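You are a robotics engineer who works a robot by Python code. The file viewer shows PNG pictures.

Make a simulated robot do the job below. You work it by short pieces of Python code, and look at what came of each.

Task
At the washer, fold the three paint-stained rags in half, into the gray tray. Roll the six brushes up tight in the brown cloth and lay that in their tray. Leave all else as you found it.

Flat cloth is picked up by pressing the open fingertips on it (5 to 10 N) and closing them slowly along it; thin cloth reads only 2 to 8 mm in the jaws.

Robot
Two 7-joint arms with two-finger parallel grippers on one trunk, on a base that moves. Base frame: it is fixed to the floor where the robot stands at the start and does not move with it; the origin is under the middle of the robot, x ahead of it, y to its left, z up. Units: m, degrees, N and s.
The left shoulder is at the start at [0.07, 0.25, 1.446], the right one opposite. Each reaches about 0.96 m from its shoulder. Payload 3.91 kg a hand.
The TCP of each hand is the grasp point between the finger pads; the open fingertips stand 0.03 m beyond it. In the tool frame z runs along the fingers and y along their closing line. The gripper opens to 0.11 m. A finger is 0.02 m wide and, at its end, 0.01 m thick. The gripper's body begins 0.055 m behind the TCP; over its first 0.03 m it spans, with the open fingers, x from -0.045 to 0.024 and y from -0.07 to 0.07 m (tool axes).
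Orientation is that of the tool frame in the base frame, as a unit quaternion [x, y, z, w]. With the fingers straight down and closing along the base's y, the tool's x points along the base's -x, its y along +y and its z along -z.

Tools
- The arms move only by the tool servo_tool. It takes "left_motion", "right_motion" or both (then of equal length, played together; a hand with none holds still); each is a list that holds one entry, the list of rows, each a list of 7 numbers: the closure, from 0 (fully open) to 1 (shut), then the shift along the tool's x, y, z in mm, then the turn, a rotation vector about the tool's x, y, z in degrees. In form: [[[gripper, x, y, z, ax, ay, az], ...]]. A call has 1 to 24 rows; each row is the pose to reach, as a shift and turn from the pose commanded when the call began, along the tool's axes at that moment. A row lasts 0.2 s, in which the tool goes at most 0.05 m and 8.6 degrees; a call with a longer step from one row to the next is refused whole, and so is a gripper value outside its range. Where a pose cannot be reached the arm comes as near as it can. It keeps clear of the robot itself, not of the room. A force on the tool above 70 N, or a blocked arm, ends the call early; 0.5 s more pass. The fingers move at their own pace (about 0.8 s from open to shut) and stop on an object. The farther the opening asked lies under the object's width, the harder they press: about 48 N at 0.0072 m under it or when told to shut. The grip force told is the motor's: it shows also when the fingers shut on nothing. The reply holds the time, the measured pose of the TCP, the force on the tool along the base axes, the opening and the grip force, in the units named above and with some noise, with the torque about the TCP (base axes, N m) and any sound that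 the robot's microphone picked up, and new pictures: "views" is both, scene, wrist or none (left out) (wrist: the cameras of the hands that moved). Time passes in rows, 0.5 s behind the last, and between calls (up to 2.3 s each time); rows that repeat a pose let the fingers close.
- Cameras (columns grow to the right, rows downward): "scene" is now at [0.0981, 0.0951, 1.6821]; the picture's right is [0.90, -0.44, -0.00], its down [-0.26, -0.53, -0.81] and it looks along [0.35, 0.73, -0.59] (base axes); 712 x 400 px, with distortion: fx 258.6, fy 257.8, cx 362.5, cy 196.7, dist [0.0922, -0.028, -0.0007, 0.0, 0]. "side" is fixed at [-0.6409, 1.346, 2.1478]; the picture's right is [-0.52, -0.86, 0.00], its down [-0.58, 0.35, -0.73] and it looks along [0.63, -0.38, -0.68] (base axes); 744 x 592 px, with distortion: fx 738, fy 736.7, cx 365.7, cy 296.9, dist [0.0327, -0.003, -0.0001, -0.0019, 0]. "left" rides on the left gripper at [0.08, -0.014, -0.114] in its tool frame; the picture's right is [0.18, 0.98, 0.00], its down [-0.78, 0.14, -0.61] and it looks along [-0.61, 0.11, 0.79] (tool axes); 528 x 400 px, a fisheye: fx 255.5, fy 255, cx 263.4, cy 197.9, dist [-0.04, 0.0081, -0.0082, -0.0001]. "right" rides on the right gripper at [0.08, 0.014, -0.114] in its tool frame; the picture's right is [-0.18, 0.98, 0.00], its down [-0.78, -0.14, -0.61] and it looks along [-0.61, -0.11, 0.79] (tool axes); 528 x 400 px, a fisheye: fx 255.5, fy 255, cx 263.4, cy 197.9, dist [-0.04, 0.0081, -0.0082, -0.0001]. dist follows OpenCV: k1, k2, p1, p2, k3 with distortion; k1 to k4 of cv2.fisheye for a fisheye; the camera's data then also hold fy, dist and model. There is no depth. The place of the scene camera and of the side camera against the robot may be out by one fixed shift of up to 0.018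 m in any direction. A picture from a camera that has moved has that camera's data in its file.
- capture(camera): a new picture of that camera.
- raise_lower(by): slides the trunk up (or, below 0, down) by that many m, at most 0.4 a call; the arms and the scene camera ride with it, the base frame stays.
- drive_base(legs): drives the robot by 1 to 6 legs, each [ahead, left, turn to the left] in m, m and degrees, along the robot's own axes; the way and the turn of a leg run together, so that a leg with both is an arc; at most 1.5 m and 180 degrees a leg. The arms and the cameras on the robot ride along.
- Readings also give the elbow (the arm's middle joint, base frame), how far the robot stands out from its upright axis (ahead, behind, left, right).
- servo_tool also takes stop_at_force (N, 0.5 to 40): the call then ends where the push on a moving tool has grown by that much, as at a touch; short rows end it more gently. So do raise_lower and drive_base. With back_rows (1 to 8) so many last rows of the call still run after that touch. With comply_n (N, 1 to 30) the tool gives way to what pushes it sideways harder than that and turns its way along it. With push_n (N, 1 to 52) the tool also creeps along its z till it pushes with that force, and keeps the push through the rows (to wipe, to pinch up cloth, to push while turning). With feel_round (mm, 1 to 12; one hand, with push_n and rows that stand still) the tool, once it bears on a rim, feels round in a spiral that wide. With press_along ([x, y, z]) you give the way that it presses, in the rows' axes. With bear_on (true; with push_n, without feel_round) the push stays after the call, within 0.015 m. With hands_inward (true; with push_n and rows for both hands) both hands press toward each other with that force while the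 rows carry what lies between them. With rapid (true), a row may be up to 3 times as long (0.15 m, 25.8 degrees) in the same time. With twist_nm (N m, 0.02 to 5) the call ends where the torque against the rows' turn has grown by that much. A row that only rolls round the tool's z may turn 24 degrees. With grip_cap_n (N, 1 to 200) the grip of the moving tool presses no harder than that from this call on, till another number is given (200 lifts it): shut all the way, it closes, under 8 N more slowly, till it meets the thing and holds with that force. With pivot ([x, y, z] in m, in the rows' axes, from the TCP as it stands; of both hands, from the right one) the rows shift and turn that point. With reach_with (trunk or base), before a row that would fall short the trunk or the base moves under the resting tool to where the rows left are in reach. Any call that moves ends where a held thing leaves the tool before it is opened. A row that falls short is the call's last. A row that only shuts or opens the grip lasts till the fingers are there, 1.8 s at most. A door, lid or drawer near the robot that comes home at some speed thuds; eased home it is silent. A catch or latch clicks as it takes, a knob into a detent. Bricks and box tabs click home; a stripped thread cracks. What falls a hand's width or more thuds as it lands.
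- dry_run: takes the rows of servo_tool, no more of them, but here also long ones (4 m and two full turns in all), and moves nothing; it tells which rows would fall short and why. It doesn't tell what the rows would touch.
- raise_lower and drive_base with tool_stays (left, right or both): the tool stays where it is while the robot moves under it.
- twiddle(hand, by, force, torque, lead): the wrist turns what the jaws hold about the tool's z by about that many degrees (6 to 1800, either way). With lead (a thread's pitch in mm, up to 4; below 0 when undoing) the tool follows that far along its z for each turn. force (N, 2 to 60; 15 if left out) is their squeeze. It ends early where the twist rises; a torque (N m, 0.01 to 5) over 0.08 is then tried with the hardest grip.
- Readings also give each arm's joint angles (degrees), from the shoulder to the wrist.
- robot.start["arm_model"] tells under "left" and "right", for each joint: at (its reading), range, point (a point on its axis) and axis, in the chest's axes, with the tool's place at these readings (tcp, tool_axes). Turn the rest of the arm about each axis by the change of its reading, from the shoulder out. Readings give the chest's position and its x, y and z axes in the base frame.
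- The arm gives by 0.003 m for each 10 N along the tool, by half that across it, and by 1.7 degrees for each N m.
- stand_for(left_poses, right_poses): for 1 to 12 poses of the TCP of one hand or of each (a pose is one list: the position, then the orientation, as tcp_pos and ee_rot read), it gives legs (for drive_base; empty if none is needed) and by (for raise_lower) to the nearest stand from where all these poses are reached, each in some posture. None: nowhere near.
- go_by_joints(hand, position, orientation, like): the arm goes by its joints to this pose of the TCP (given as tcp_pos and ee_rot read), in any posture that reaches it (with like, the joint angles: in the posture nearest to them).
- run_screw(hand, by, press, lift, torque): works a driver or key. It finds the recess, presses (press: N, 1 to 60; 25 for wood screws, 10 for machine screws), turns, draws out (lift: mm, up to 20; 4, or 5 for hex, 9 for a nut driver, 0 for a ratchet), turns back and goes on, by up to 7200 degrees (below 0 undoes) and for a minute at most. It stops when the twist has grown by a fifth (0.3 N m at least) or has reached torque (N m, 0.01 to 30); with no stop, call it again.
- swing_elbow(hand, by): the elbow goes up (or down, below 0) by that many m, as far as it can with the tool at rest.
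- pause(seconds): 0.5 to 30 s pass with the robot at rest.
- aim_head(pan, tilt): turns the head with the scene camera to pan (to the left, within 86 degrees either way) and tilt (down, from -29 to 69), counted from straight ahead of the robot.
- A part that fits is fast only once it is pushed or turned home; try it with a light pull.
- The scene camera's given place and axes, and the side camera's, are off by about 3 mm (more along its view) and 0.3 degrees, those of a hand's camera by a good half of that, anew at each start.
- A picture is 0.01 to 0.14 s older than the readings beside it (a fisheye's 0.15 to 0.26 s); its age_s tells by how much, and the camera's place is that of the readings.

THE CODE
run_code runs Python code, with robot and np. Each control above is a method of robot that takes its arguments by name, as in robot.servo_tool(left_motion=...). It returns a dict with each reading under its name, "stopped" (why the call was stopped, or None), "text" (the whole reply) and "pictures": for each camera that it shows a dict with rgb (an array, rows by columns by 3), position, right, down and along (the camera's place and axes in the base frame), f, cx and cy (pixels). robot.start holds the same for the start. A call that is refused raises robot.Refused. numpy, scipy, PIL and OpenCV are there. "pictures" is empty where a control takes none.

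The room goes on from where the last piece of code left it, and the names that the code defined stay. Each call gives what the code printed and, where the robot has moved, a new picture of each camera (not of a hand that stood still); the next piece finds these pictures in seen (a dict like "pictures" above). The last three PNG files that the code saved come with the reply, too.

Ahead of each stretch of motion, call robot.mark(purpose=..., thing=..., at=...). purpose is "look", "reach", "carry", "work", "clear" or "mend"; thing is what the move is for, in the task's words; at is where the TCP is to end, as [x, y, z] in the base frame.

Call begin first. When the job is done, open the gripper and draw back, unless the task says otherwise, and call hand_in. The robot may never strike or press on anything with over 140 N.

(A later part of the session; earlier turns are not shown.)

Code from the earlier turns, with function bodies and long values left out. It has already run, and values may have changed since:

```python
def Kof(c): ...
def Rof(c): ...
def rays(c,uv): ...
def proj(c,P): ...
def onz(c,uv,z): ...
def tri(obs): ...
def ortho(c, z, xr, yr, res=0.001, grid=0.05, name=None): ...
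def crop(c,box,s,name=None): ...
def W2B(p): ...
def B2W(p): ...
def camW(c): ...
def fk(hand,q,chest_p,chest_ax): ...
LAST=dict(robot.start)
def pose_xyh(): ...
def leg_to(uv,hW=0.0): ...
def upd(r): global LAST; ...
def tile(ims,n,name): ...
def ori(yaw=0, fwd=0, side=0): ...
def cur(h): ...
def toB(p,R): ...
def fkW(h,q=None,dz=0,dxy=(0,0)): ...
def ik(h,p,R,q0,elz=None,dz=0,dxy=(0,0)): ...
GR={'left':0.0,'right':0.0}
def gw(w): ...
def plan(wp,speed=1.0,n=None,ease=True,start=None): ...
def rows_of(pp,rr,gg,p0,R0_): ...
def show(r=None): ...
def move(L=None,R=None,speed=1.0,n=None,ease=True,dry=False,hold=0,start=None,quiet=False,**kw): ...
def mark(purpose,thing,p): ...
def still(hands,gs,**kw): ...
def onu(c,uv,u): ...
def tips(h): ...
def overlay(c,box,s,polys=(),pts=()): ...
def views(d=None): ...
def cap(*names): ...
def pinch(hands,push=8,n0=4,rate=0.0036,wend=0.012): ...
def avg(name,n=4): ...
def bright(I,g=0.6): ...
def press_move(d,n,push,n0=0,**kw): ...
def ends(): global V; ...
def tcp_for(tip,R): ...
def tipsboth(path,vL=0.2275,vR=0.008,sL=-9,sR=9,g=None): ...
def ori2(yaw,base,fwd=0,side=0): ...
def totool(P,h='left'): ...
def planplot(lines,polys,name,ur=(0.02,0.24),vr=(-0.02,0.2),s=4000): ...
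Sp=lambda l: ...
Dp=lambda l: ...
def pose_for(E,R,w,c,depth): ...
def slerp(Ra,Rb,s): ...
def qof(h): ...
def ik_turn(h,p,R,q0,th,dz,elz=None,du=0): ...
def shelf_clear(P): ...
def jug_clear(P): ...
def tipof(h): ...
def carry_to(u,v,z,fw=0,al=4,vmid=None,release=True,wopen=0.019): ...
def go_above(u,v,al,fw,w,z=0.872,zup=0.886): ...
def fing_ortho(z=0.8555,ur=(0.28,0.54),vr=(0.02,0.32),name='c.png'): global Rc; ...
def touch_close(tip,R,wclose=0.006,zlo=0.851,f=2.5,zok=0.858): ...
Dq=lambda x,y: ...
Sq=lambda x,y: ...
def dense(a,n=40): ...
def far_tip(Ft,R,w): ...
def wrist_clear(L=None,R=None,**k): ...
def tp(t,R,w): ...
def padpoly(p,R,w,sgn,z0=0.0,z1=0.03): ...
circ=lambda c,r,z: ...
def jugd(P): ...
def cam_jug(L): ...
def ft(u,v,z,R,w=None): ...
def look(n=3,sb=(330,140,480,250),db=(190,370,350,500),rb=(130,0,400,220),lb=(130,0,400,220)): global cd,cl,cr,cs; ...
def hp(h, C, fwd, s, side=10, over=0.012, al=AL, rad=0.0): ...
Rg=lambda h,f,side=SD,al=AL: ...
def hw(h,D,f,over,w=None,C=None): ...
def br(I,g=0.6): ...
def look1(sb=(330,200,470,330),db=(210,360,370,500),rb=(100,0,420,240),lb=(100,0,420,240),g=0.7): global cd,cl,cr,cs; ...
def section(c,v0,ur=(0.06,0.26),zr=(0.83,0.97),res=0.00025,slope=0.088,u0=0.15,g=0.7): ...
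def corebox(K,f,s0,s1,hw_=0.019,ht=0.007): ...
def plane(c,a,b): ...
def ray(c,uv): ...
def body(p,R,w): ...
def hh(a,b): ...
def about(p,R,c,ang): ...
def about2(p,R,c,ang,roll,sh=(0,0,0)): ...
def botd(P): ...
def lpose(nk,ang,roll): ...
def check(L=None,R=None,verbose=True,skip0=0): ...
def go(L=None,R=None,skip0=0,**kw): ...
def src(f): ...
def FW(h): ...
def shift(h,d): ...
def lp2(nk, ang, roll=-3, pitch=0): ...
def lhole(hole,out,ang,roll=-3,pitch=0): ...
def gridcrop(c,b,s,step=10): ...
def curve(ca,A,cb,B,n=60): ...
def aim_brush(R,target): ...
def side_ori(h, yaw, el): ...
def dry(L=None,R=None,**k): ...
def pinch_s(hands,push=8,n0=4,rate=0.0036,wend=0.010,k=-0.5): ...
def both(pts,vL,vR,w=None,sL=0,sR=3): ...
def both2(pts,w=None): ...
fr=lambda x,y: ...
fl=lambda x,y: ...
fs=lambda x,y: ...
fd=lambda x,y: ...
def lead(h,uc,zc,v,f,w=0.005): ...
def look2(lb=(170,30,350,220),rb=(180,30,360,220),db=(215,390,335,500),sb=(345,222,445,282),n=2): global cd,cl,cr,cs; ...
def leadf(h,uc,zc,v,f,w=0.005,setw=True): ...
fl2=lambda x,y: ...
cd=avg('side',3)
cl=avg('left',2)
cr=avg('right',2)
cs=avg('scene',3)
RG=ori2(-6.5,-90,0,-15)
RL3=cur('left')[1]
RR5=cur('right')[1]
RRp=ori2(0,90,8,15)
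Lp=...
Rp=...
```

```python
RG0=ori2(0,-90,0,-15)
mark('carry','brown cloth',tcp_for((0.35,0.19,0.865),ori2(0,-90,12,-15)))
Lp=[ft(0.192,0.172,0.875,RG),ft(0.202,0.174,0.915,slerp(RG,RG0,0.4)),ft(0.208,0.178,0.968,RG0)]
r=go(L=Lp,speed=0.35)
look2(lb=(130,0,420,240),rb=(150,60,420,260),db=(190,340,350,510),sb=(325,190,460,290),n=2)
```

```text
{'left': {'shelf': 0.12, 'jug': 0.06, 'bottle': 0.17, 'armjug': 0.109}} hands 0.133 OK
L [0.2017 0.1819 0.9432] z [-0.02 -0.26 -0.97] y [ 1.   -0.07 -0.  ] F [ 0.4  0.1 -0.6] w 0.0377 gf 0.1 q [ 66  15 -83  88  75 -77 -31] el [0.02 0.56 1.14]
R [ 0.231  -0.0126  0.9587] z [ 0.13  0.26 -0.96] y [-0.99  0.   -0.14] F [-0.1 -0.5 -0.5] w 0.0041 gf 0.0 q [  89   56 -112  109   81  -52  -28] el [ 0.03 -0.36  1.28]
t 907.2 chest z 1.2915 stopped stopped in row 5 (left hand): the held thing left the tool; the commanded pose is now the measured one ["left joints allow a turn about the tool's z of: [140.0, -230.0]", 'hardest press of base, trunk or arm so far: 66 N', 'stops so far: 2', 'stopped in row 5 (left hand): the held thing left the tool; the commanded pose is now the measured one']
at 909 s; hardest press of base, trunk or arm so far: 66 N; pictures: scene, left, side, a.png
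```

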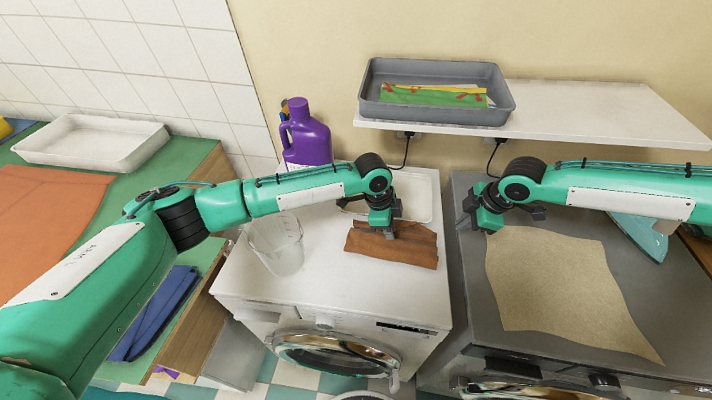

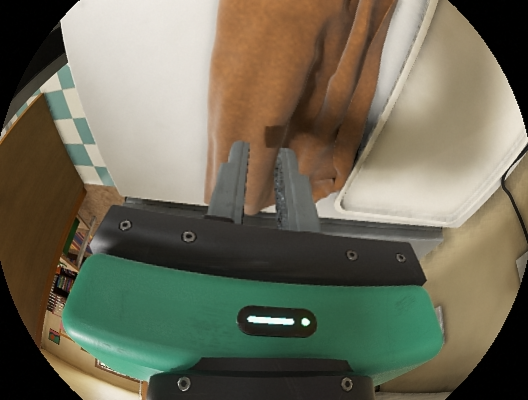

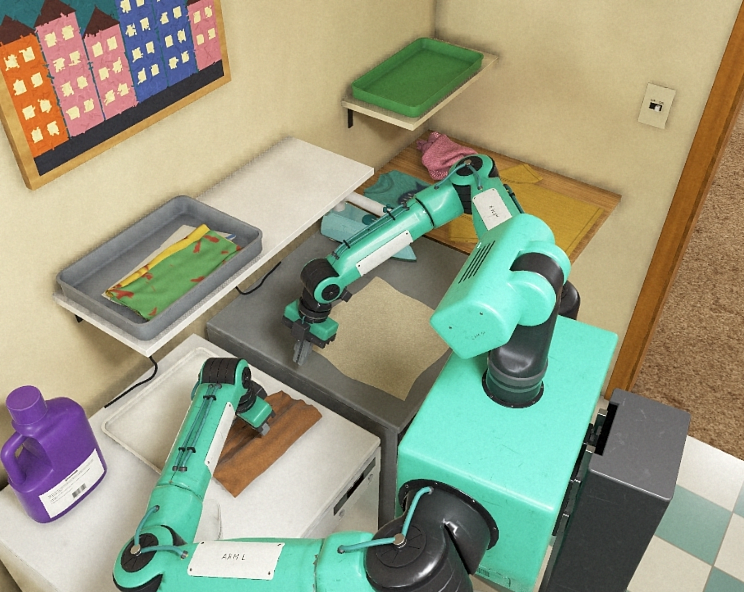

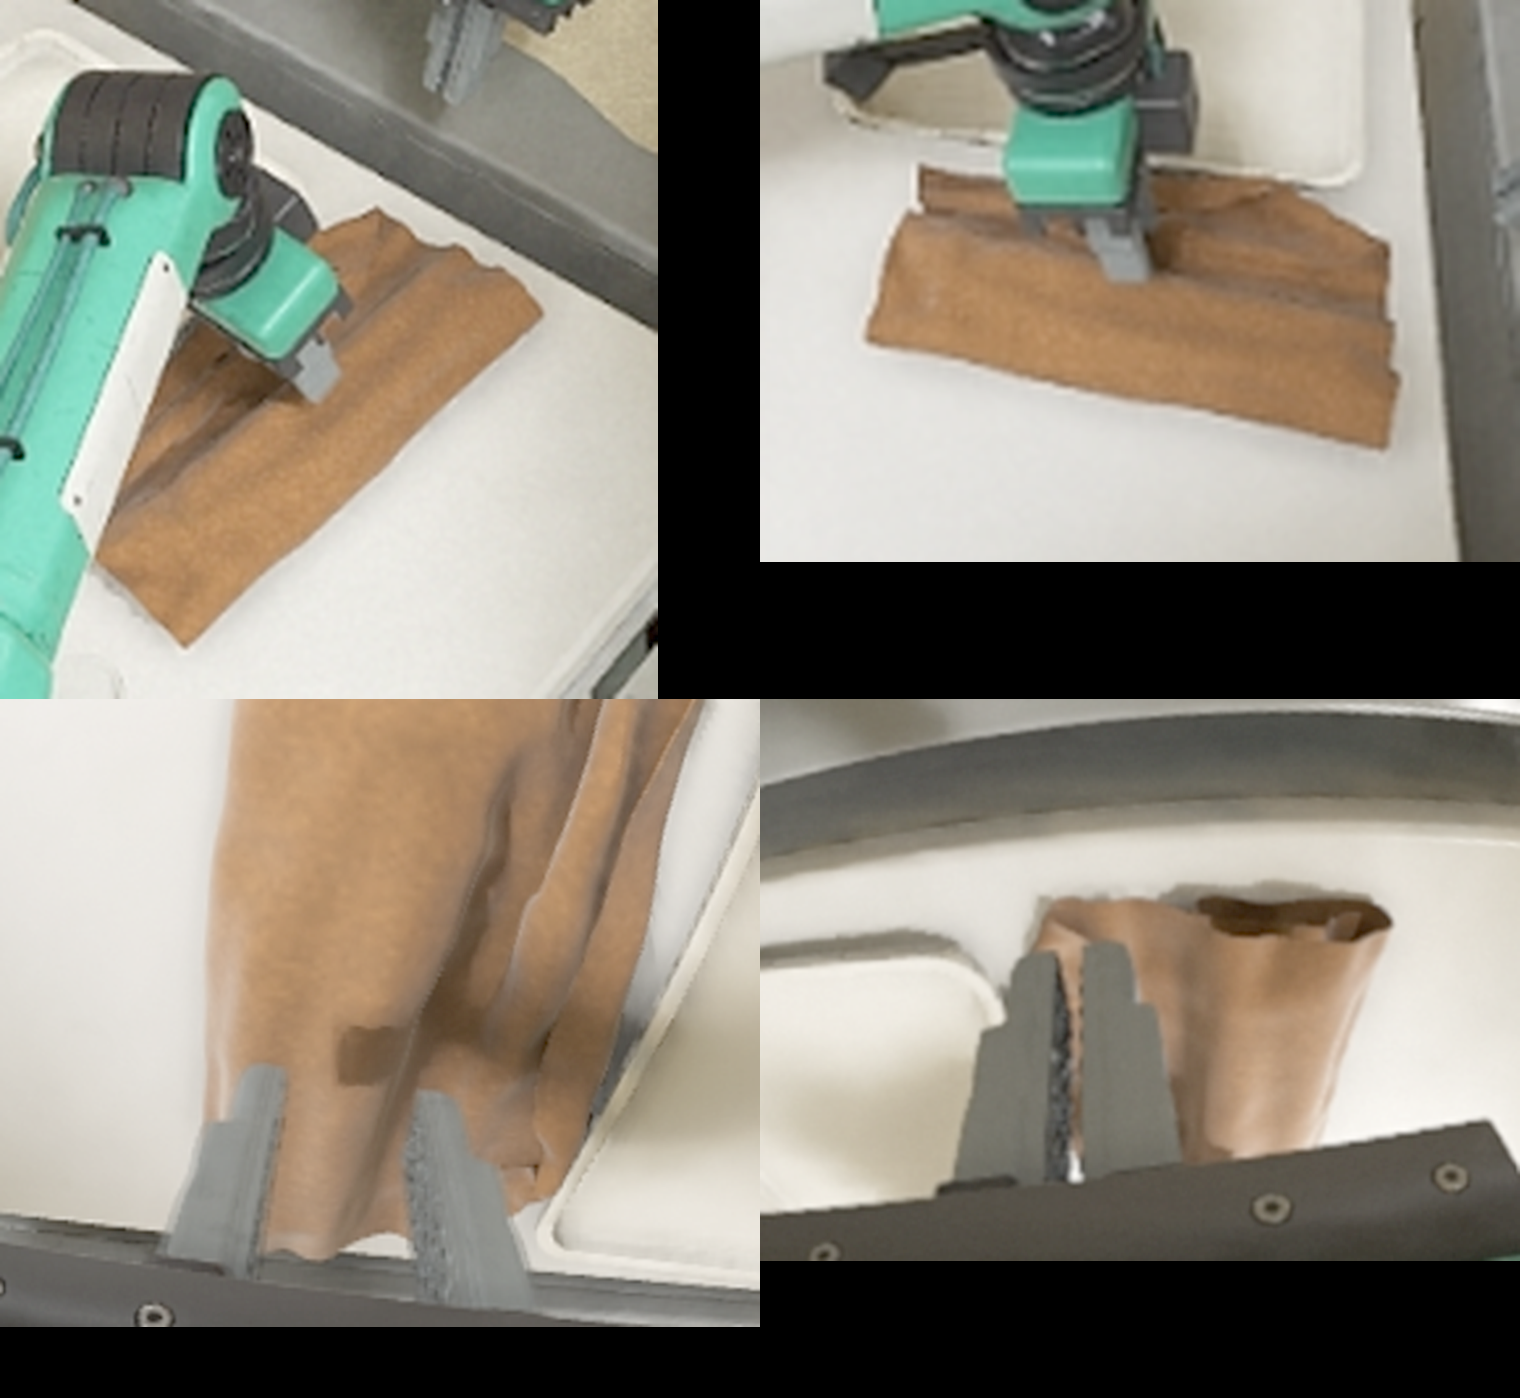

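```python
print(tipof('left'))
cd=avg('side',3); cl=avg('left',3); cr=avg('right',4); cs=avg('scene',3)
tile([br(ortho(c,z,(0.13,0.32),(0.02,0.32),res=0.0004,grid=0.01),0.8) for c,z in ((cs,0.864),(cd,0.864),(cl,0.862),(cr,0.857))],2,'b.png')
br(crop(cr,(290,110,390,170),12),0.45).save('c.png')
```

```text
[0.2012 0.1741 0.9142]
at 909 s; hardest press of base, trunk or arm so far: 66 N; pictures: b.png, c.png
```

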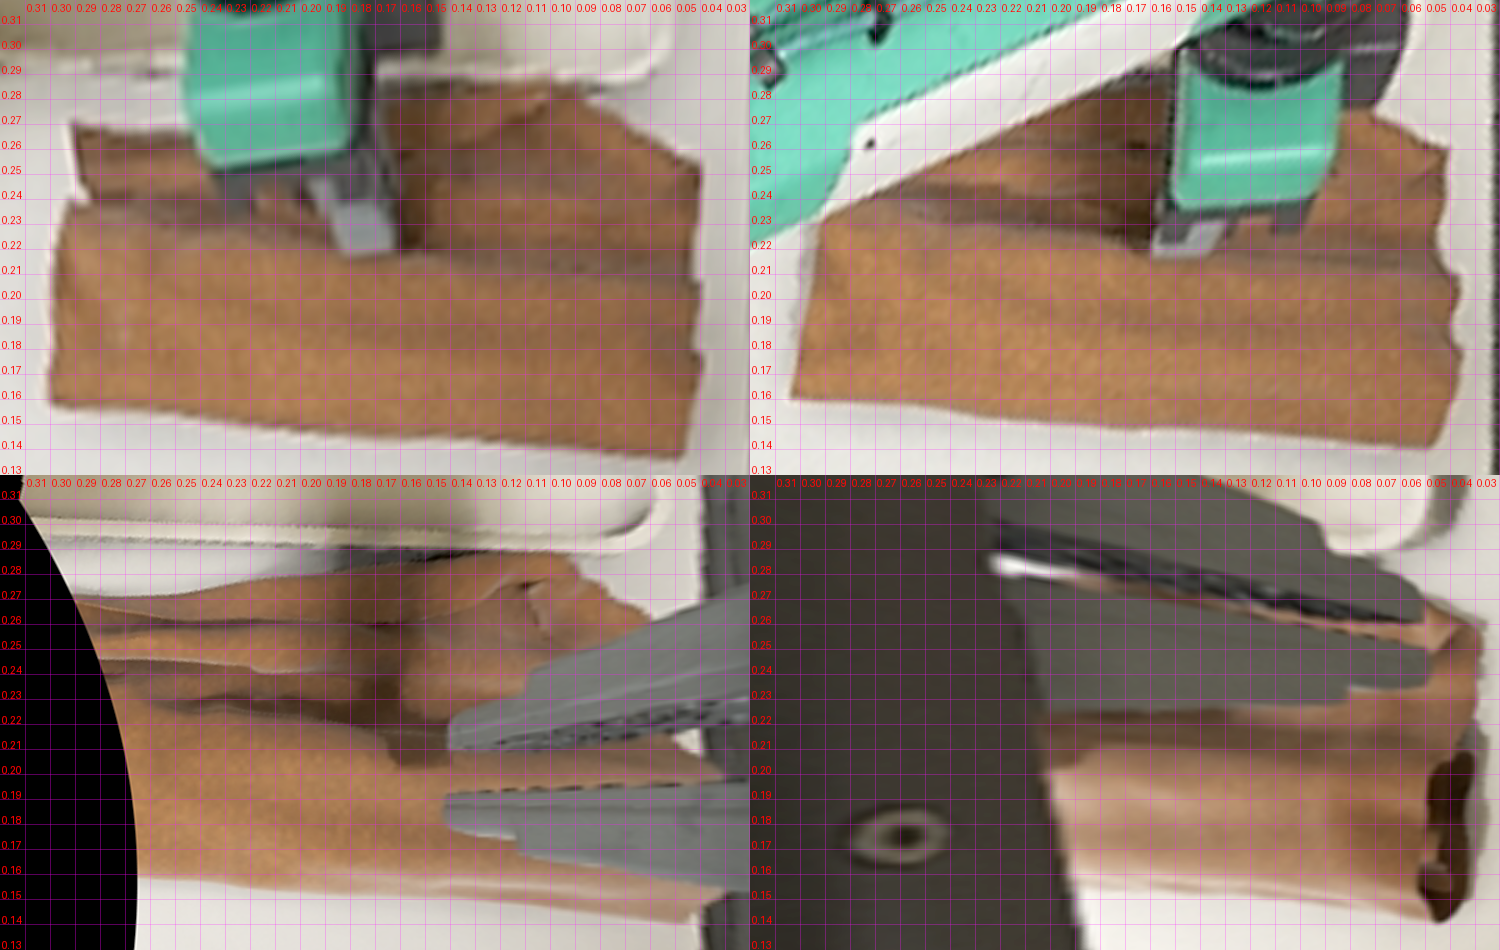

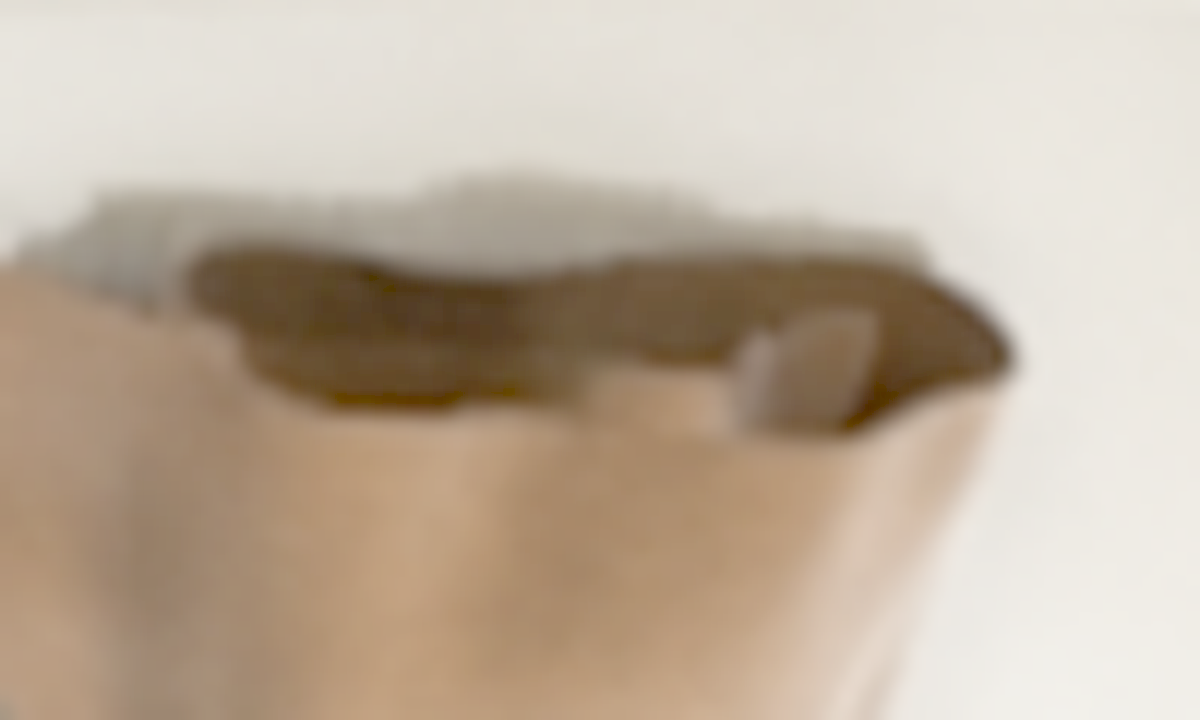

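```python
RG=ori2(-5,-90,0,-4)
mark('mend','brown cloth',tcp_for((0.184,0.172,0.8555),RG))
r=go(L=[ft(0.19,0.173,0.905,slerp(cur('left')[1],RG,0.7),0.06),ft(0.185,0.172,0.892,RG,0.081)],n=5,grip_cap_n=200,quiet=True)
print(LAST['left_grip_width'])
r=go(L=[ft(0.1835,0.172,0.866,RG,0.081),ft(0.1835,0.172,0.8553,RG,0.081)],speed=0.4,stop_at_force=2.5)
print(tipof('left'))
look2(lb=(130,0,420,240),rb=(260,80,400,200),db=(195,385,340,510),sb=(335,205,450,285),n=1)
```

```text
{'left': {'shelf': 0.137, 'jug': 0.075, 'bottle': 0.178, 'armjug': 0.129}} hands 0.114 OK
0.0806
{'left': {'shelf': 0.157, 'jug': 0.077, 'bottle': 0.197, 'armjug': 0.114}} hands 0.115 OK
L [0.1837 0.1741 0.8852] z [-0.01 -0.07 -1.  ] y [ 1.   -0.08 -0.  ] F [ 0.3  0.5 -0.1] w 0.0806 gf 0.0 q [ 65  10 -90  85  68 -80 -27] el [0.03 0.52 1.13]
R [ 0.231  -0.0126  0.9586] z [ 0.13  0.26 -0.96] y [-0.99  0.   -0.14] F [-0.  -0.3 -0.4] w 0.0041 gf 0.1 q [  89   56 -112  109   81  -52  -28] el [ 0.03 -0.36  1.28]
t 912.4 chest z 1.2915 stopped None ["left joints allow a turn about the tool's z of: [140.0, -230.0]", 'hardest press of base, trunk or arm so far: 66 N', 'stops so far: 2']
[0.1834 0.1721 0.8553]
at 913 s; hardest press of base, trunk or arm so far: 66 N; pictures: scene, left, side, a.png
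```

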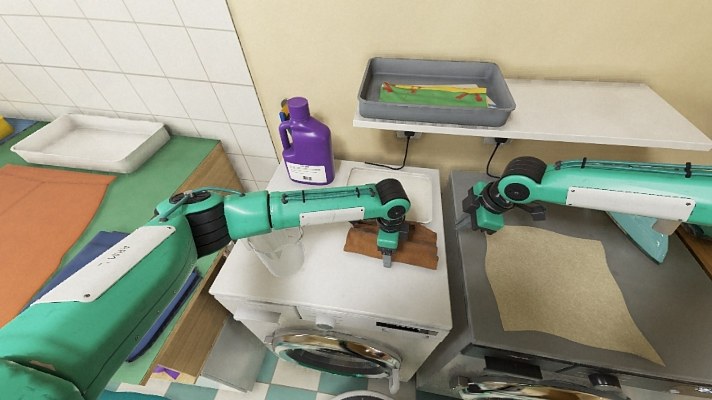

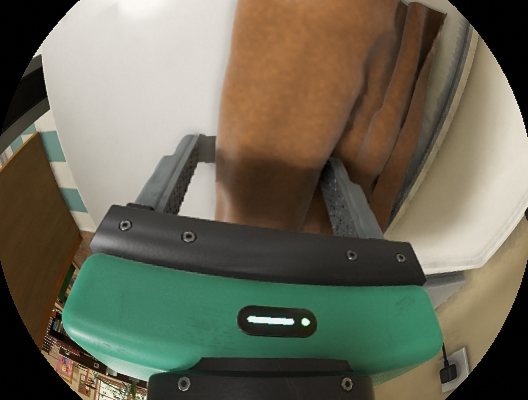

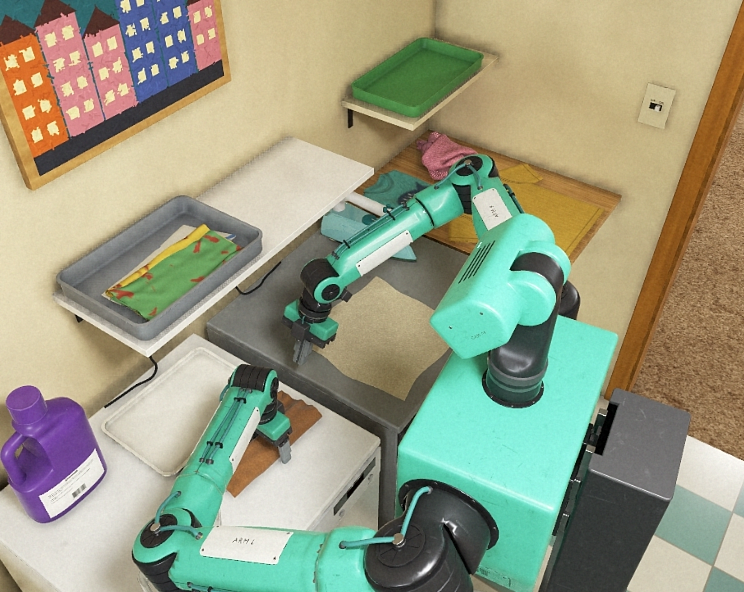

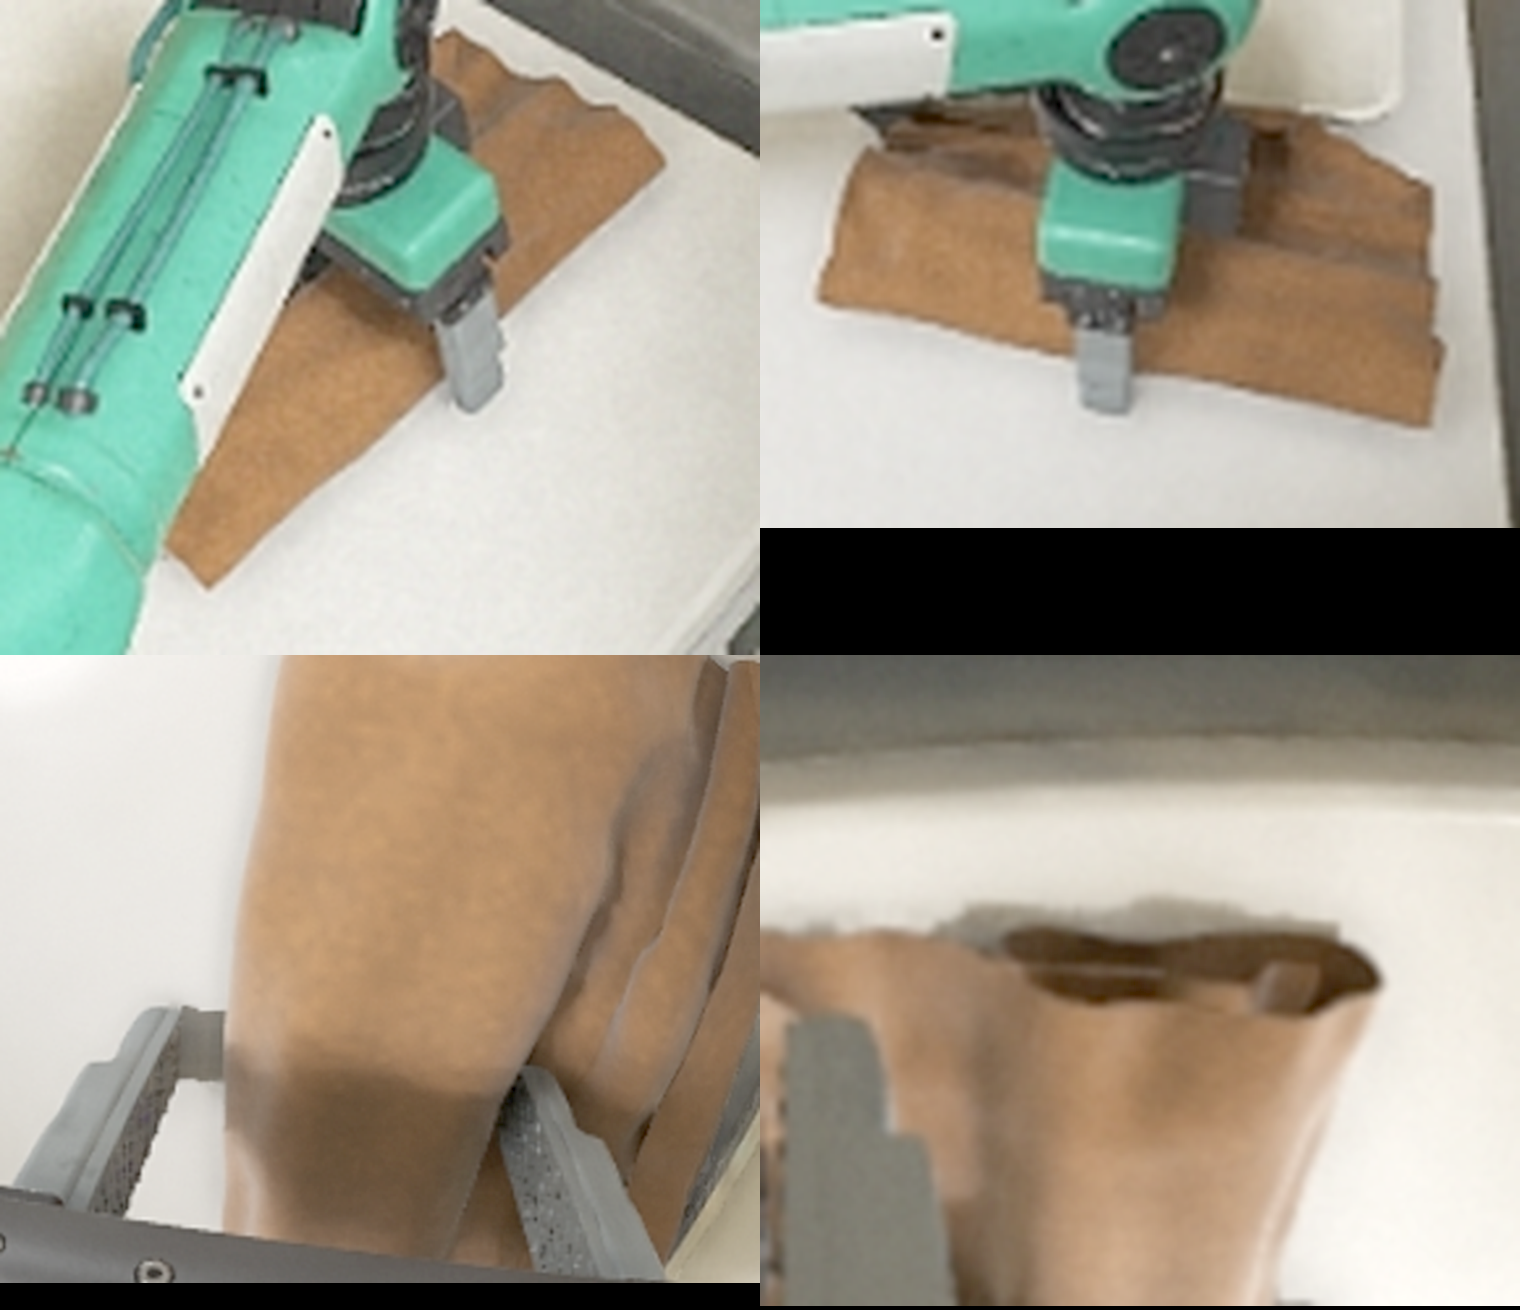

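```python
p,Rr=cur('left'); y=Rr.apply([0,1,0])
r=move(L=[(p+y*0.011+np.array([0,0,-0.0005]),Rr,gw(0.054))],n=9,ease=False,grip_cap_n=16)
r=still(['left'],[1,1])
look2(lb=(130,0,420,240),rb=(260,80,400,200),db=(195,385,340,510),sb=(335,205,450,285),n=1)
```

```text
L [0.1945 0.1731 0.8851] z [-0.   -0.06 -1.  ] y [ 1.   -0.09  0.  ] F [ 0.5  0.1 -0.3] w 0.0545 gf 3.0 q [ 66   9 -90  83  68 -80 -28] el [0.03 0.52 1.13]
R [ 0.231  -0.0126  0.9586] z [ 0.13  0.26 -0.96] y [-0.99  0.   -0.14] F [ 0.1 -0.2 -0.5] w 0.0041 gf 0.2 q [  89   56 -112  109   81  -52  -28] el [ 0.03 -0.36  1.28]
t 914.6 chest z 1.2915 stopped None ["left joints allow a turn about the tool's z of: [140.0, -230.0]", 'hardest press of base, trunk or arm so far: 66 N', 'stops so far: 2']
L [0.1984 0.1737 0.8851] z [ 0.   -0.06 -1.  ] y [ 1.   -0.08  0.01] F [10.3 -0.1  0. ] w 0.0487 gf 13.1 q [ 66   9 -90  82  68 -80 -28] el [0.03 0.52 1.13]
R [ 0.2318 -0.0128  0.9582] z [ 0.13  0.26 -0.96] y [-0.99  0.   -0.14] F [-0.4 -0.2  0. ] w 0.0041 gf 0.0 q [  89   56 -112  110   81  -52  -28] el [ 0.03 -0.36  1.28]
t 916.0 chest z 1.2915 stopped None ["left joints allow a turn about the tool's z of: [140.0, -230.0]", 'hardest press of base, trunk or arm so far: 66 N', 'stops so far: 2']
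at 917 s; hardest press of base, trunk or arm so far: 66 N; pictures: scene, left, side, a.png
```

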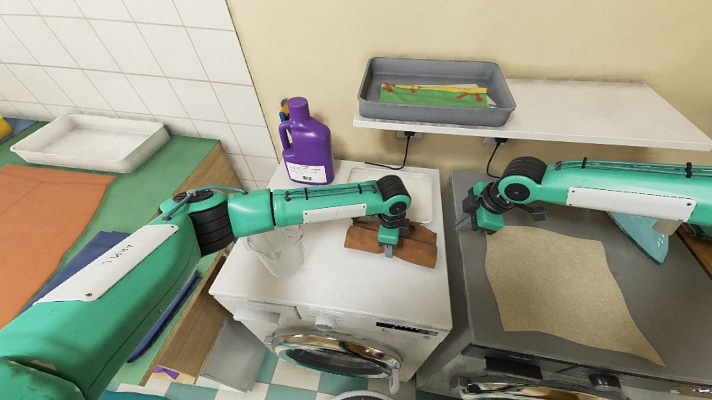

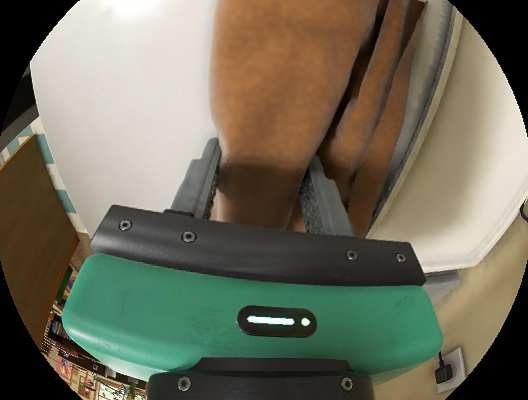

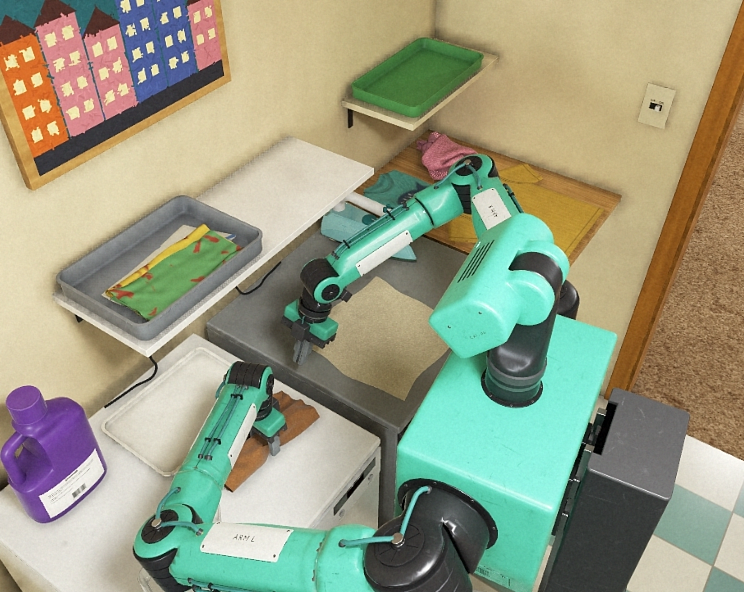

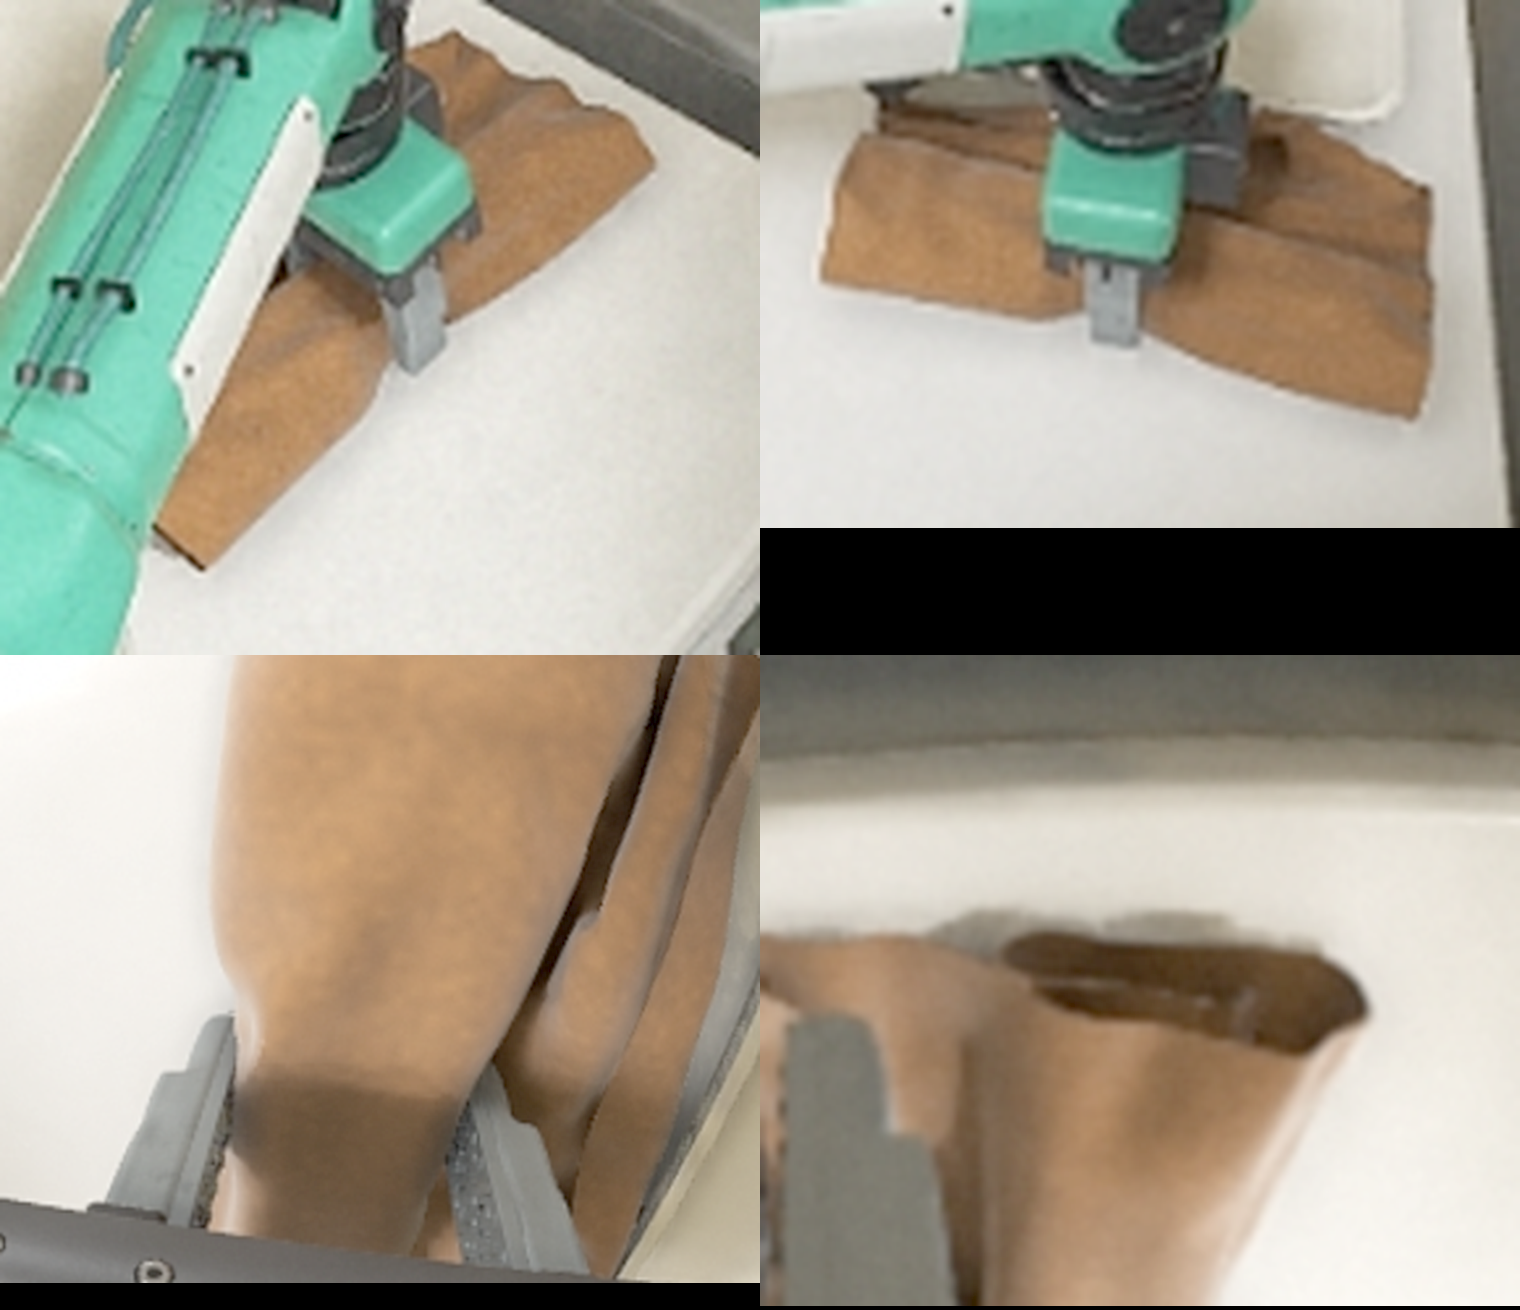

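```python
r=upd(robot.pause(seconds=0.5)); show(r)
print(r['text'][:1500])
cl=avg('left',4); tile([gridcrop(cl,(180,90,270,220),6),gridcrop(cl,(280,100,370,230),6)],2,'a.png')
```

```text
L [0.1946 0.173  0.8847] z [-0.01 -0.06 -1.  ] y [ 1.   -0.09 -0.  ] F [ 0.4  0.  -0.5] w 0.0481 gf 14.0 q [ 65   9 -90  82  68 -80 -28] el [0.03 0.52 1.13]
R [ 0.2311 -0.0127  0.9586] z [ 0.13  0.26 -0.96] y [-0.99  0.   -0.14] F [-0.  -0.5 -0.6] w 0.0041 gf 0.3 q [  89   56 -112  109   81  -52  -28] el [ 0.03 -0.36  1.28]
t 917.8 chest z 1.2917 stopped None ['hardest press of base, trunk or arm so far: 66 N', 'stops so far: 2']
time_s: 917.8
left_tcp_pos: [0.258, 1.0684, 0.8847]
left_ee_rot: [0.579, 0.815, -0.02, 0.025]
left_wrist_force: [0.4, 0.2, -0.5]
left_mean force: [0.47, 0.18, -0.41]
left_wrist_torque: [-0.02, 0.05, -0.01]
left_grip_width: 0.0481
left_grip_force: 14.0
left_joint angles: [65.4, 9.0, -89.6, 82.4, 67.9, -80.3, -28.4]
left_elbow: [-0.032, 1.3141, 1.126]
right_tcp_pos: [0.3671, 0.9138, 0.9586]
right_ee_rot: [0.834, -0.531, -0.073, -0.128]
right_wrist_force: [0.2, -0.5, -0.6]
right_mean force: [0.11, -0.36, -0.39]
right_wrist_torque: [0.09, 0.01, 0.0]
right_grip_width: 0.0041
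right_grip_force: 0.3
right_joint angles: [88.8, 56.3, -111.7, 109.4, 81.3, -51.8, -28.1]
right_elbow: [0.3221, 0.514, 1.279]
trunk travel left (down, up): [-0.727, 0.213]
robot x, y, heading: [-0.2399, 0.8365, 32.1]
stands out: [0.6, 0.29, 0.35, 0.66]
chest position: [-0.2373, 0.8371, 1.2917]
chest axes: [[0.8469, 0.5317, -0.0041], [-0.5317, 0.8469, 0.0014], [0.0042, 0.001, 1.0]]
head pan, tilt: [0.0, 48.0]
hardest press of base, trunk or arm so far: 66 N
stops so far: 2
at 918 s; hardest press of base, trunk or arm so far: 66 N; pictures: scene, side, a.png
```

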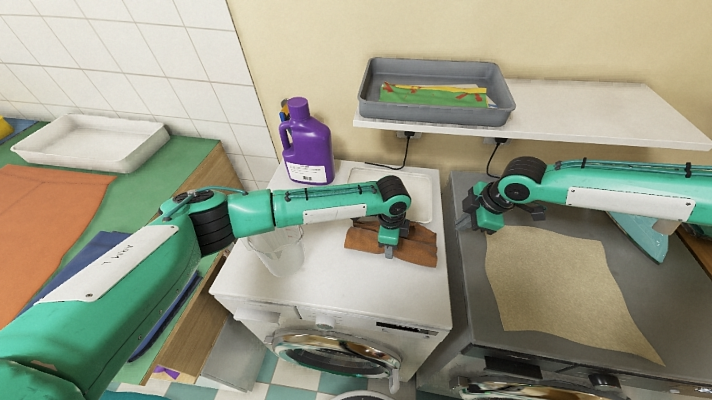

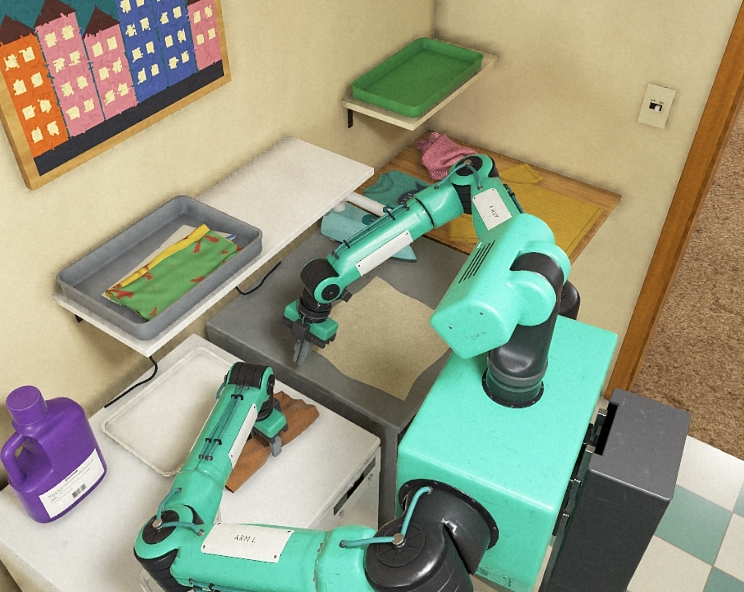

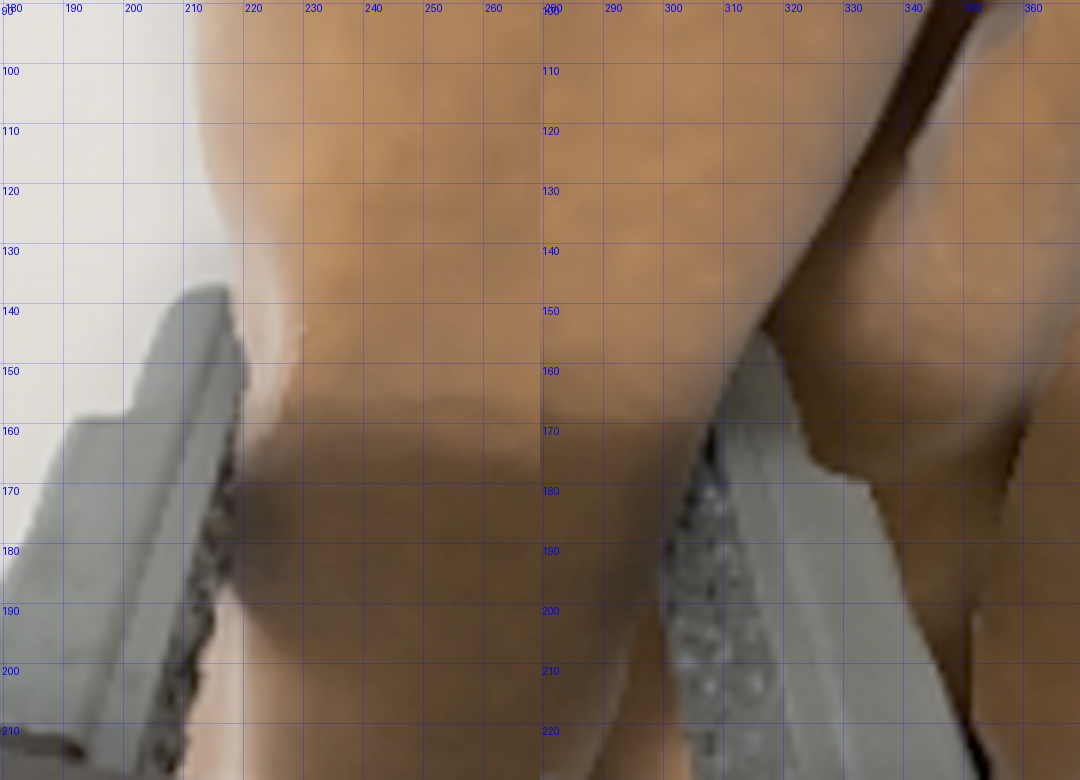

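```python
mark('carry','brown cloth',tcp_for((0.35,0.19,0.865),ori2(0,-90,20,-4)))
r=move(L=shift('left',(0,0,0.024)),n=18,ease=False)
look2(lb=(130,0,420,240),rb=(240,80,400,200),db=(195,375,340,510),sb=(335,205,450,285),n=1)
```

```text
L [0.1946 0.1734 0.9087] z [-0.01 -0.06 -1.  ] y [ 1.   -0.08 -0.  ] F [ 0.2  0.2 -1.3] w 0.0478 gf 13.8 q [ 68  10 -89  84  70 -82 -27] el [0.03 0.52 1.14]
R [ 0.2311 -0.0127  0.9587] z [ 0.13  0.26 -0.96] y [-0.99  0.   -0.14] F [ 0.  -0.4 -0.3] w 0.0041 gf 0.0 q [  89   56 -112  109   81  -52  -28] el [ 0.03 -0.36  1.28]
t 921.9 chest z 1.2913 stopped None ["left joints allow a turn about the tool's z of: [140.0, -230.0]", 'hardest press of base, trunk or arm so far: 66 N', 'stops so far: 2']
at 923 s; hardest press of base, trunk or arm so far: 66 N; pictures: scene, left, side, a.png
```

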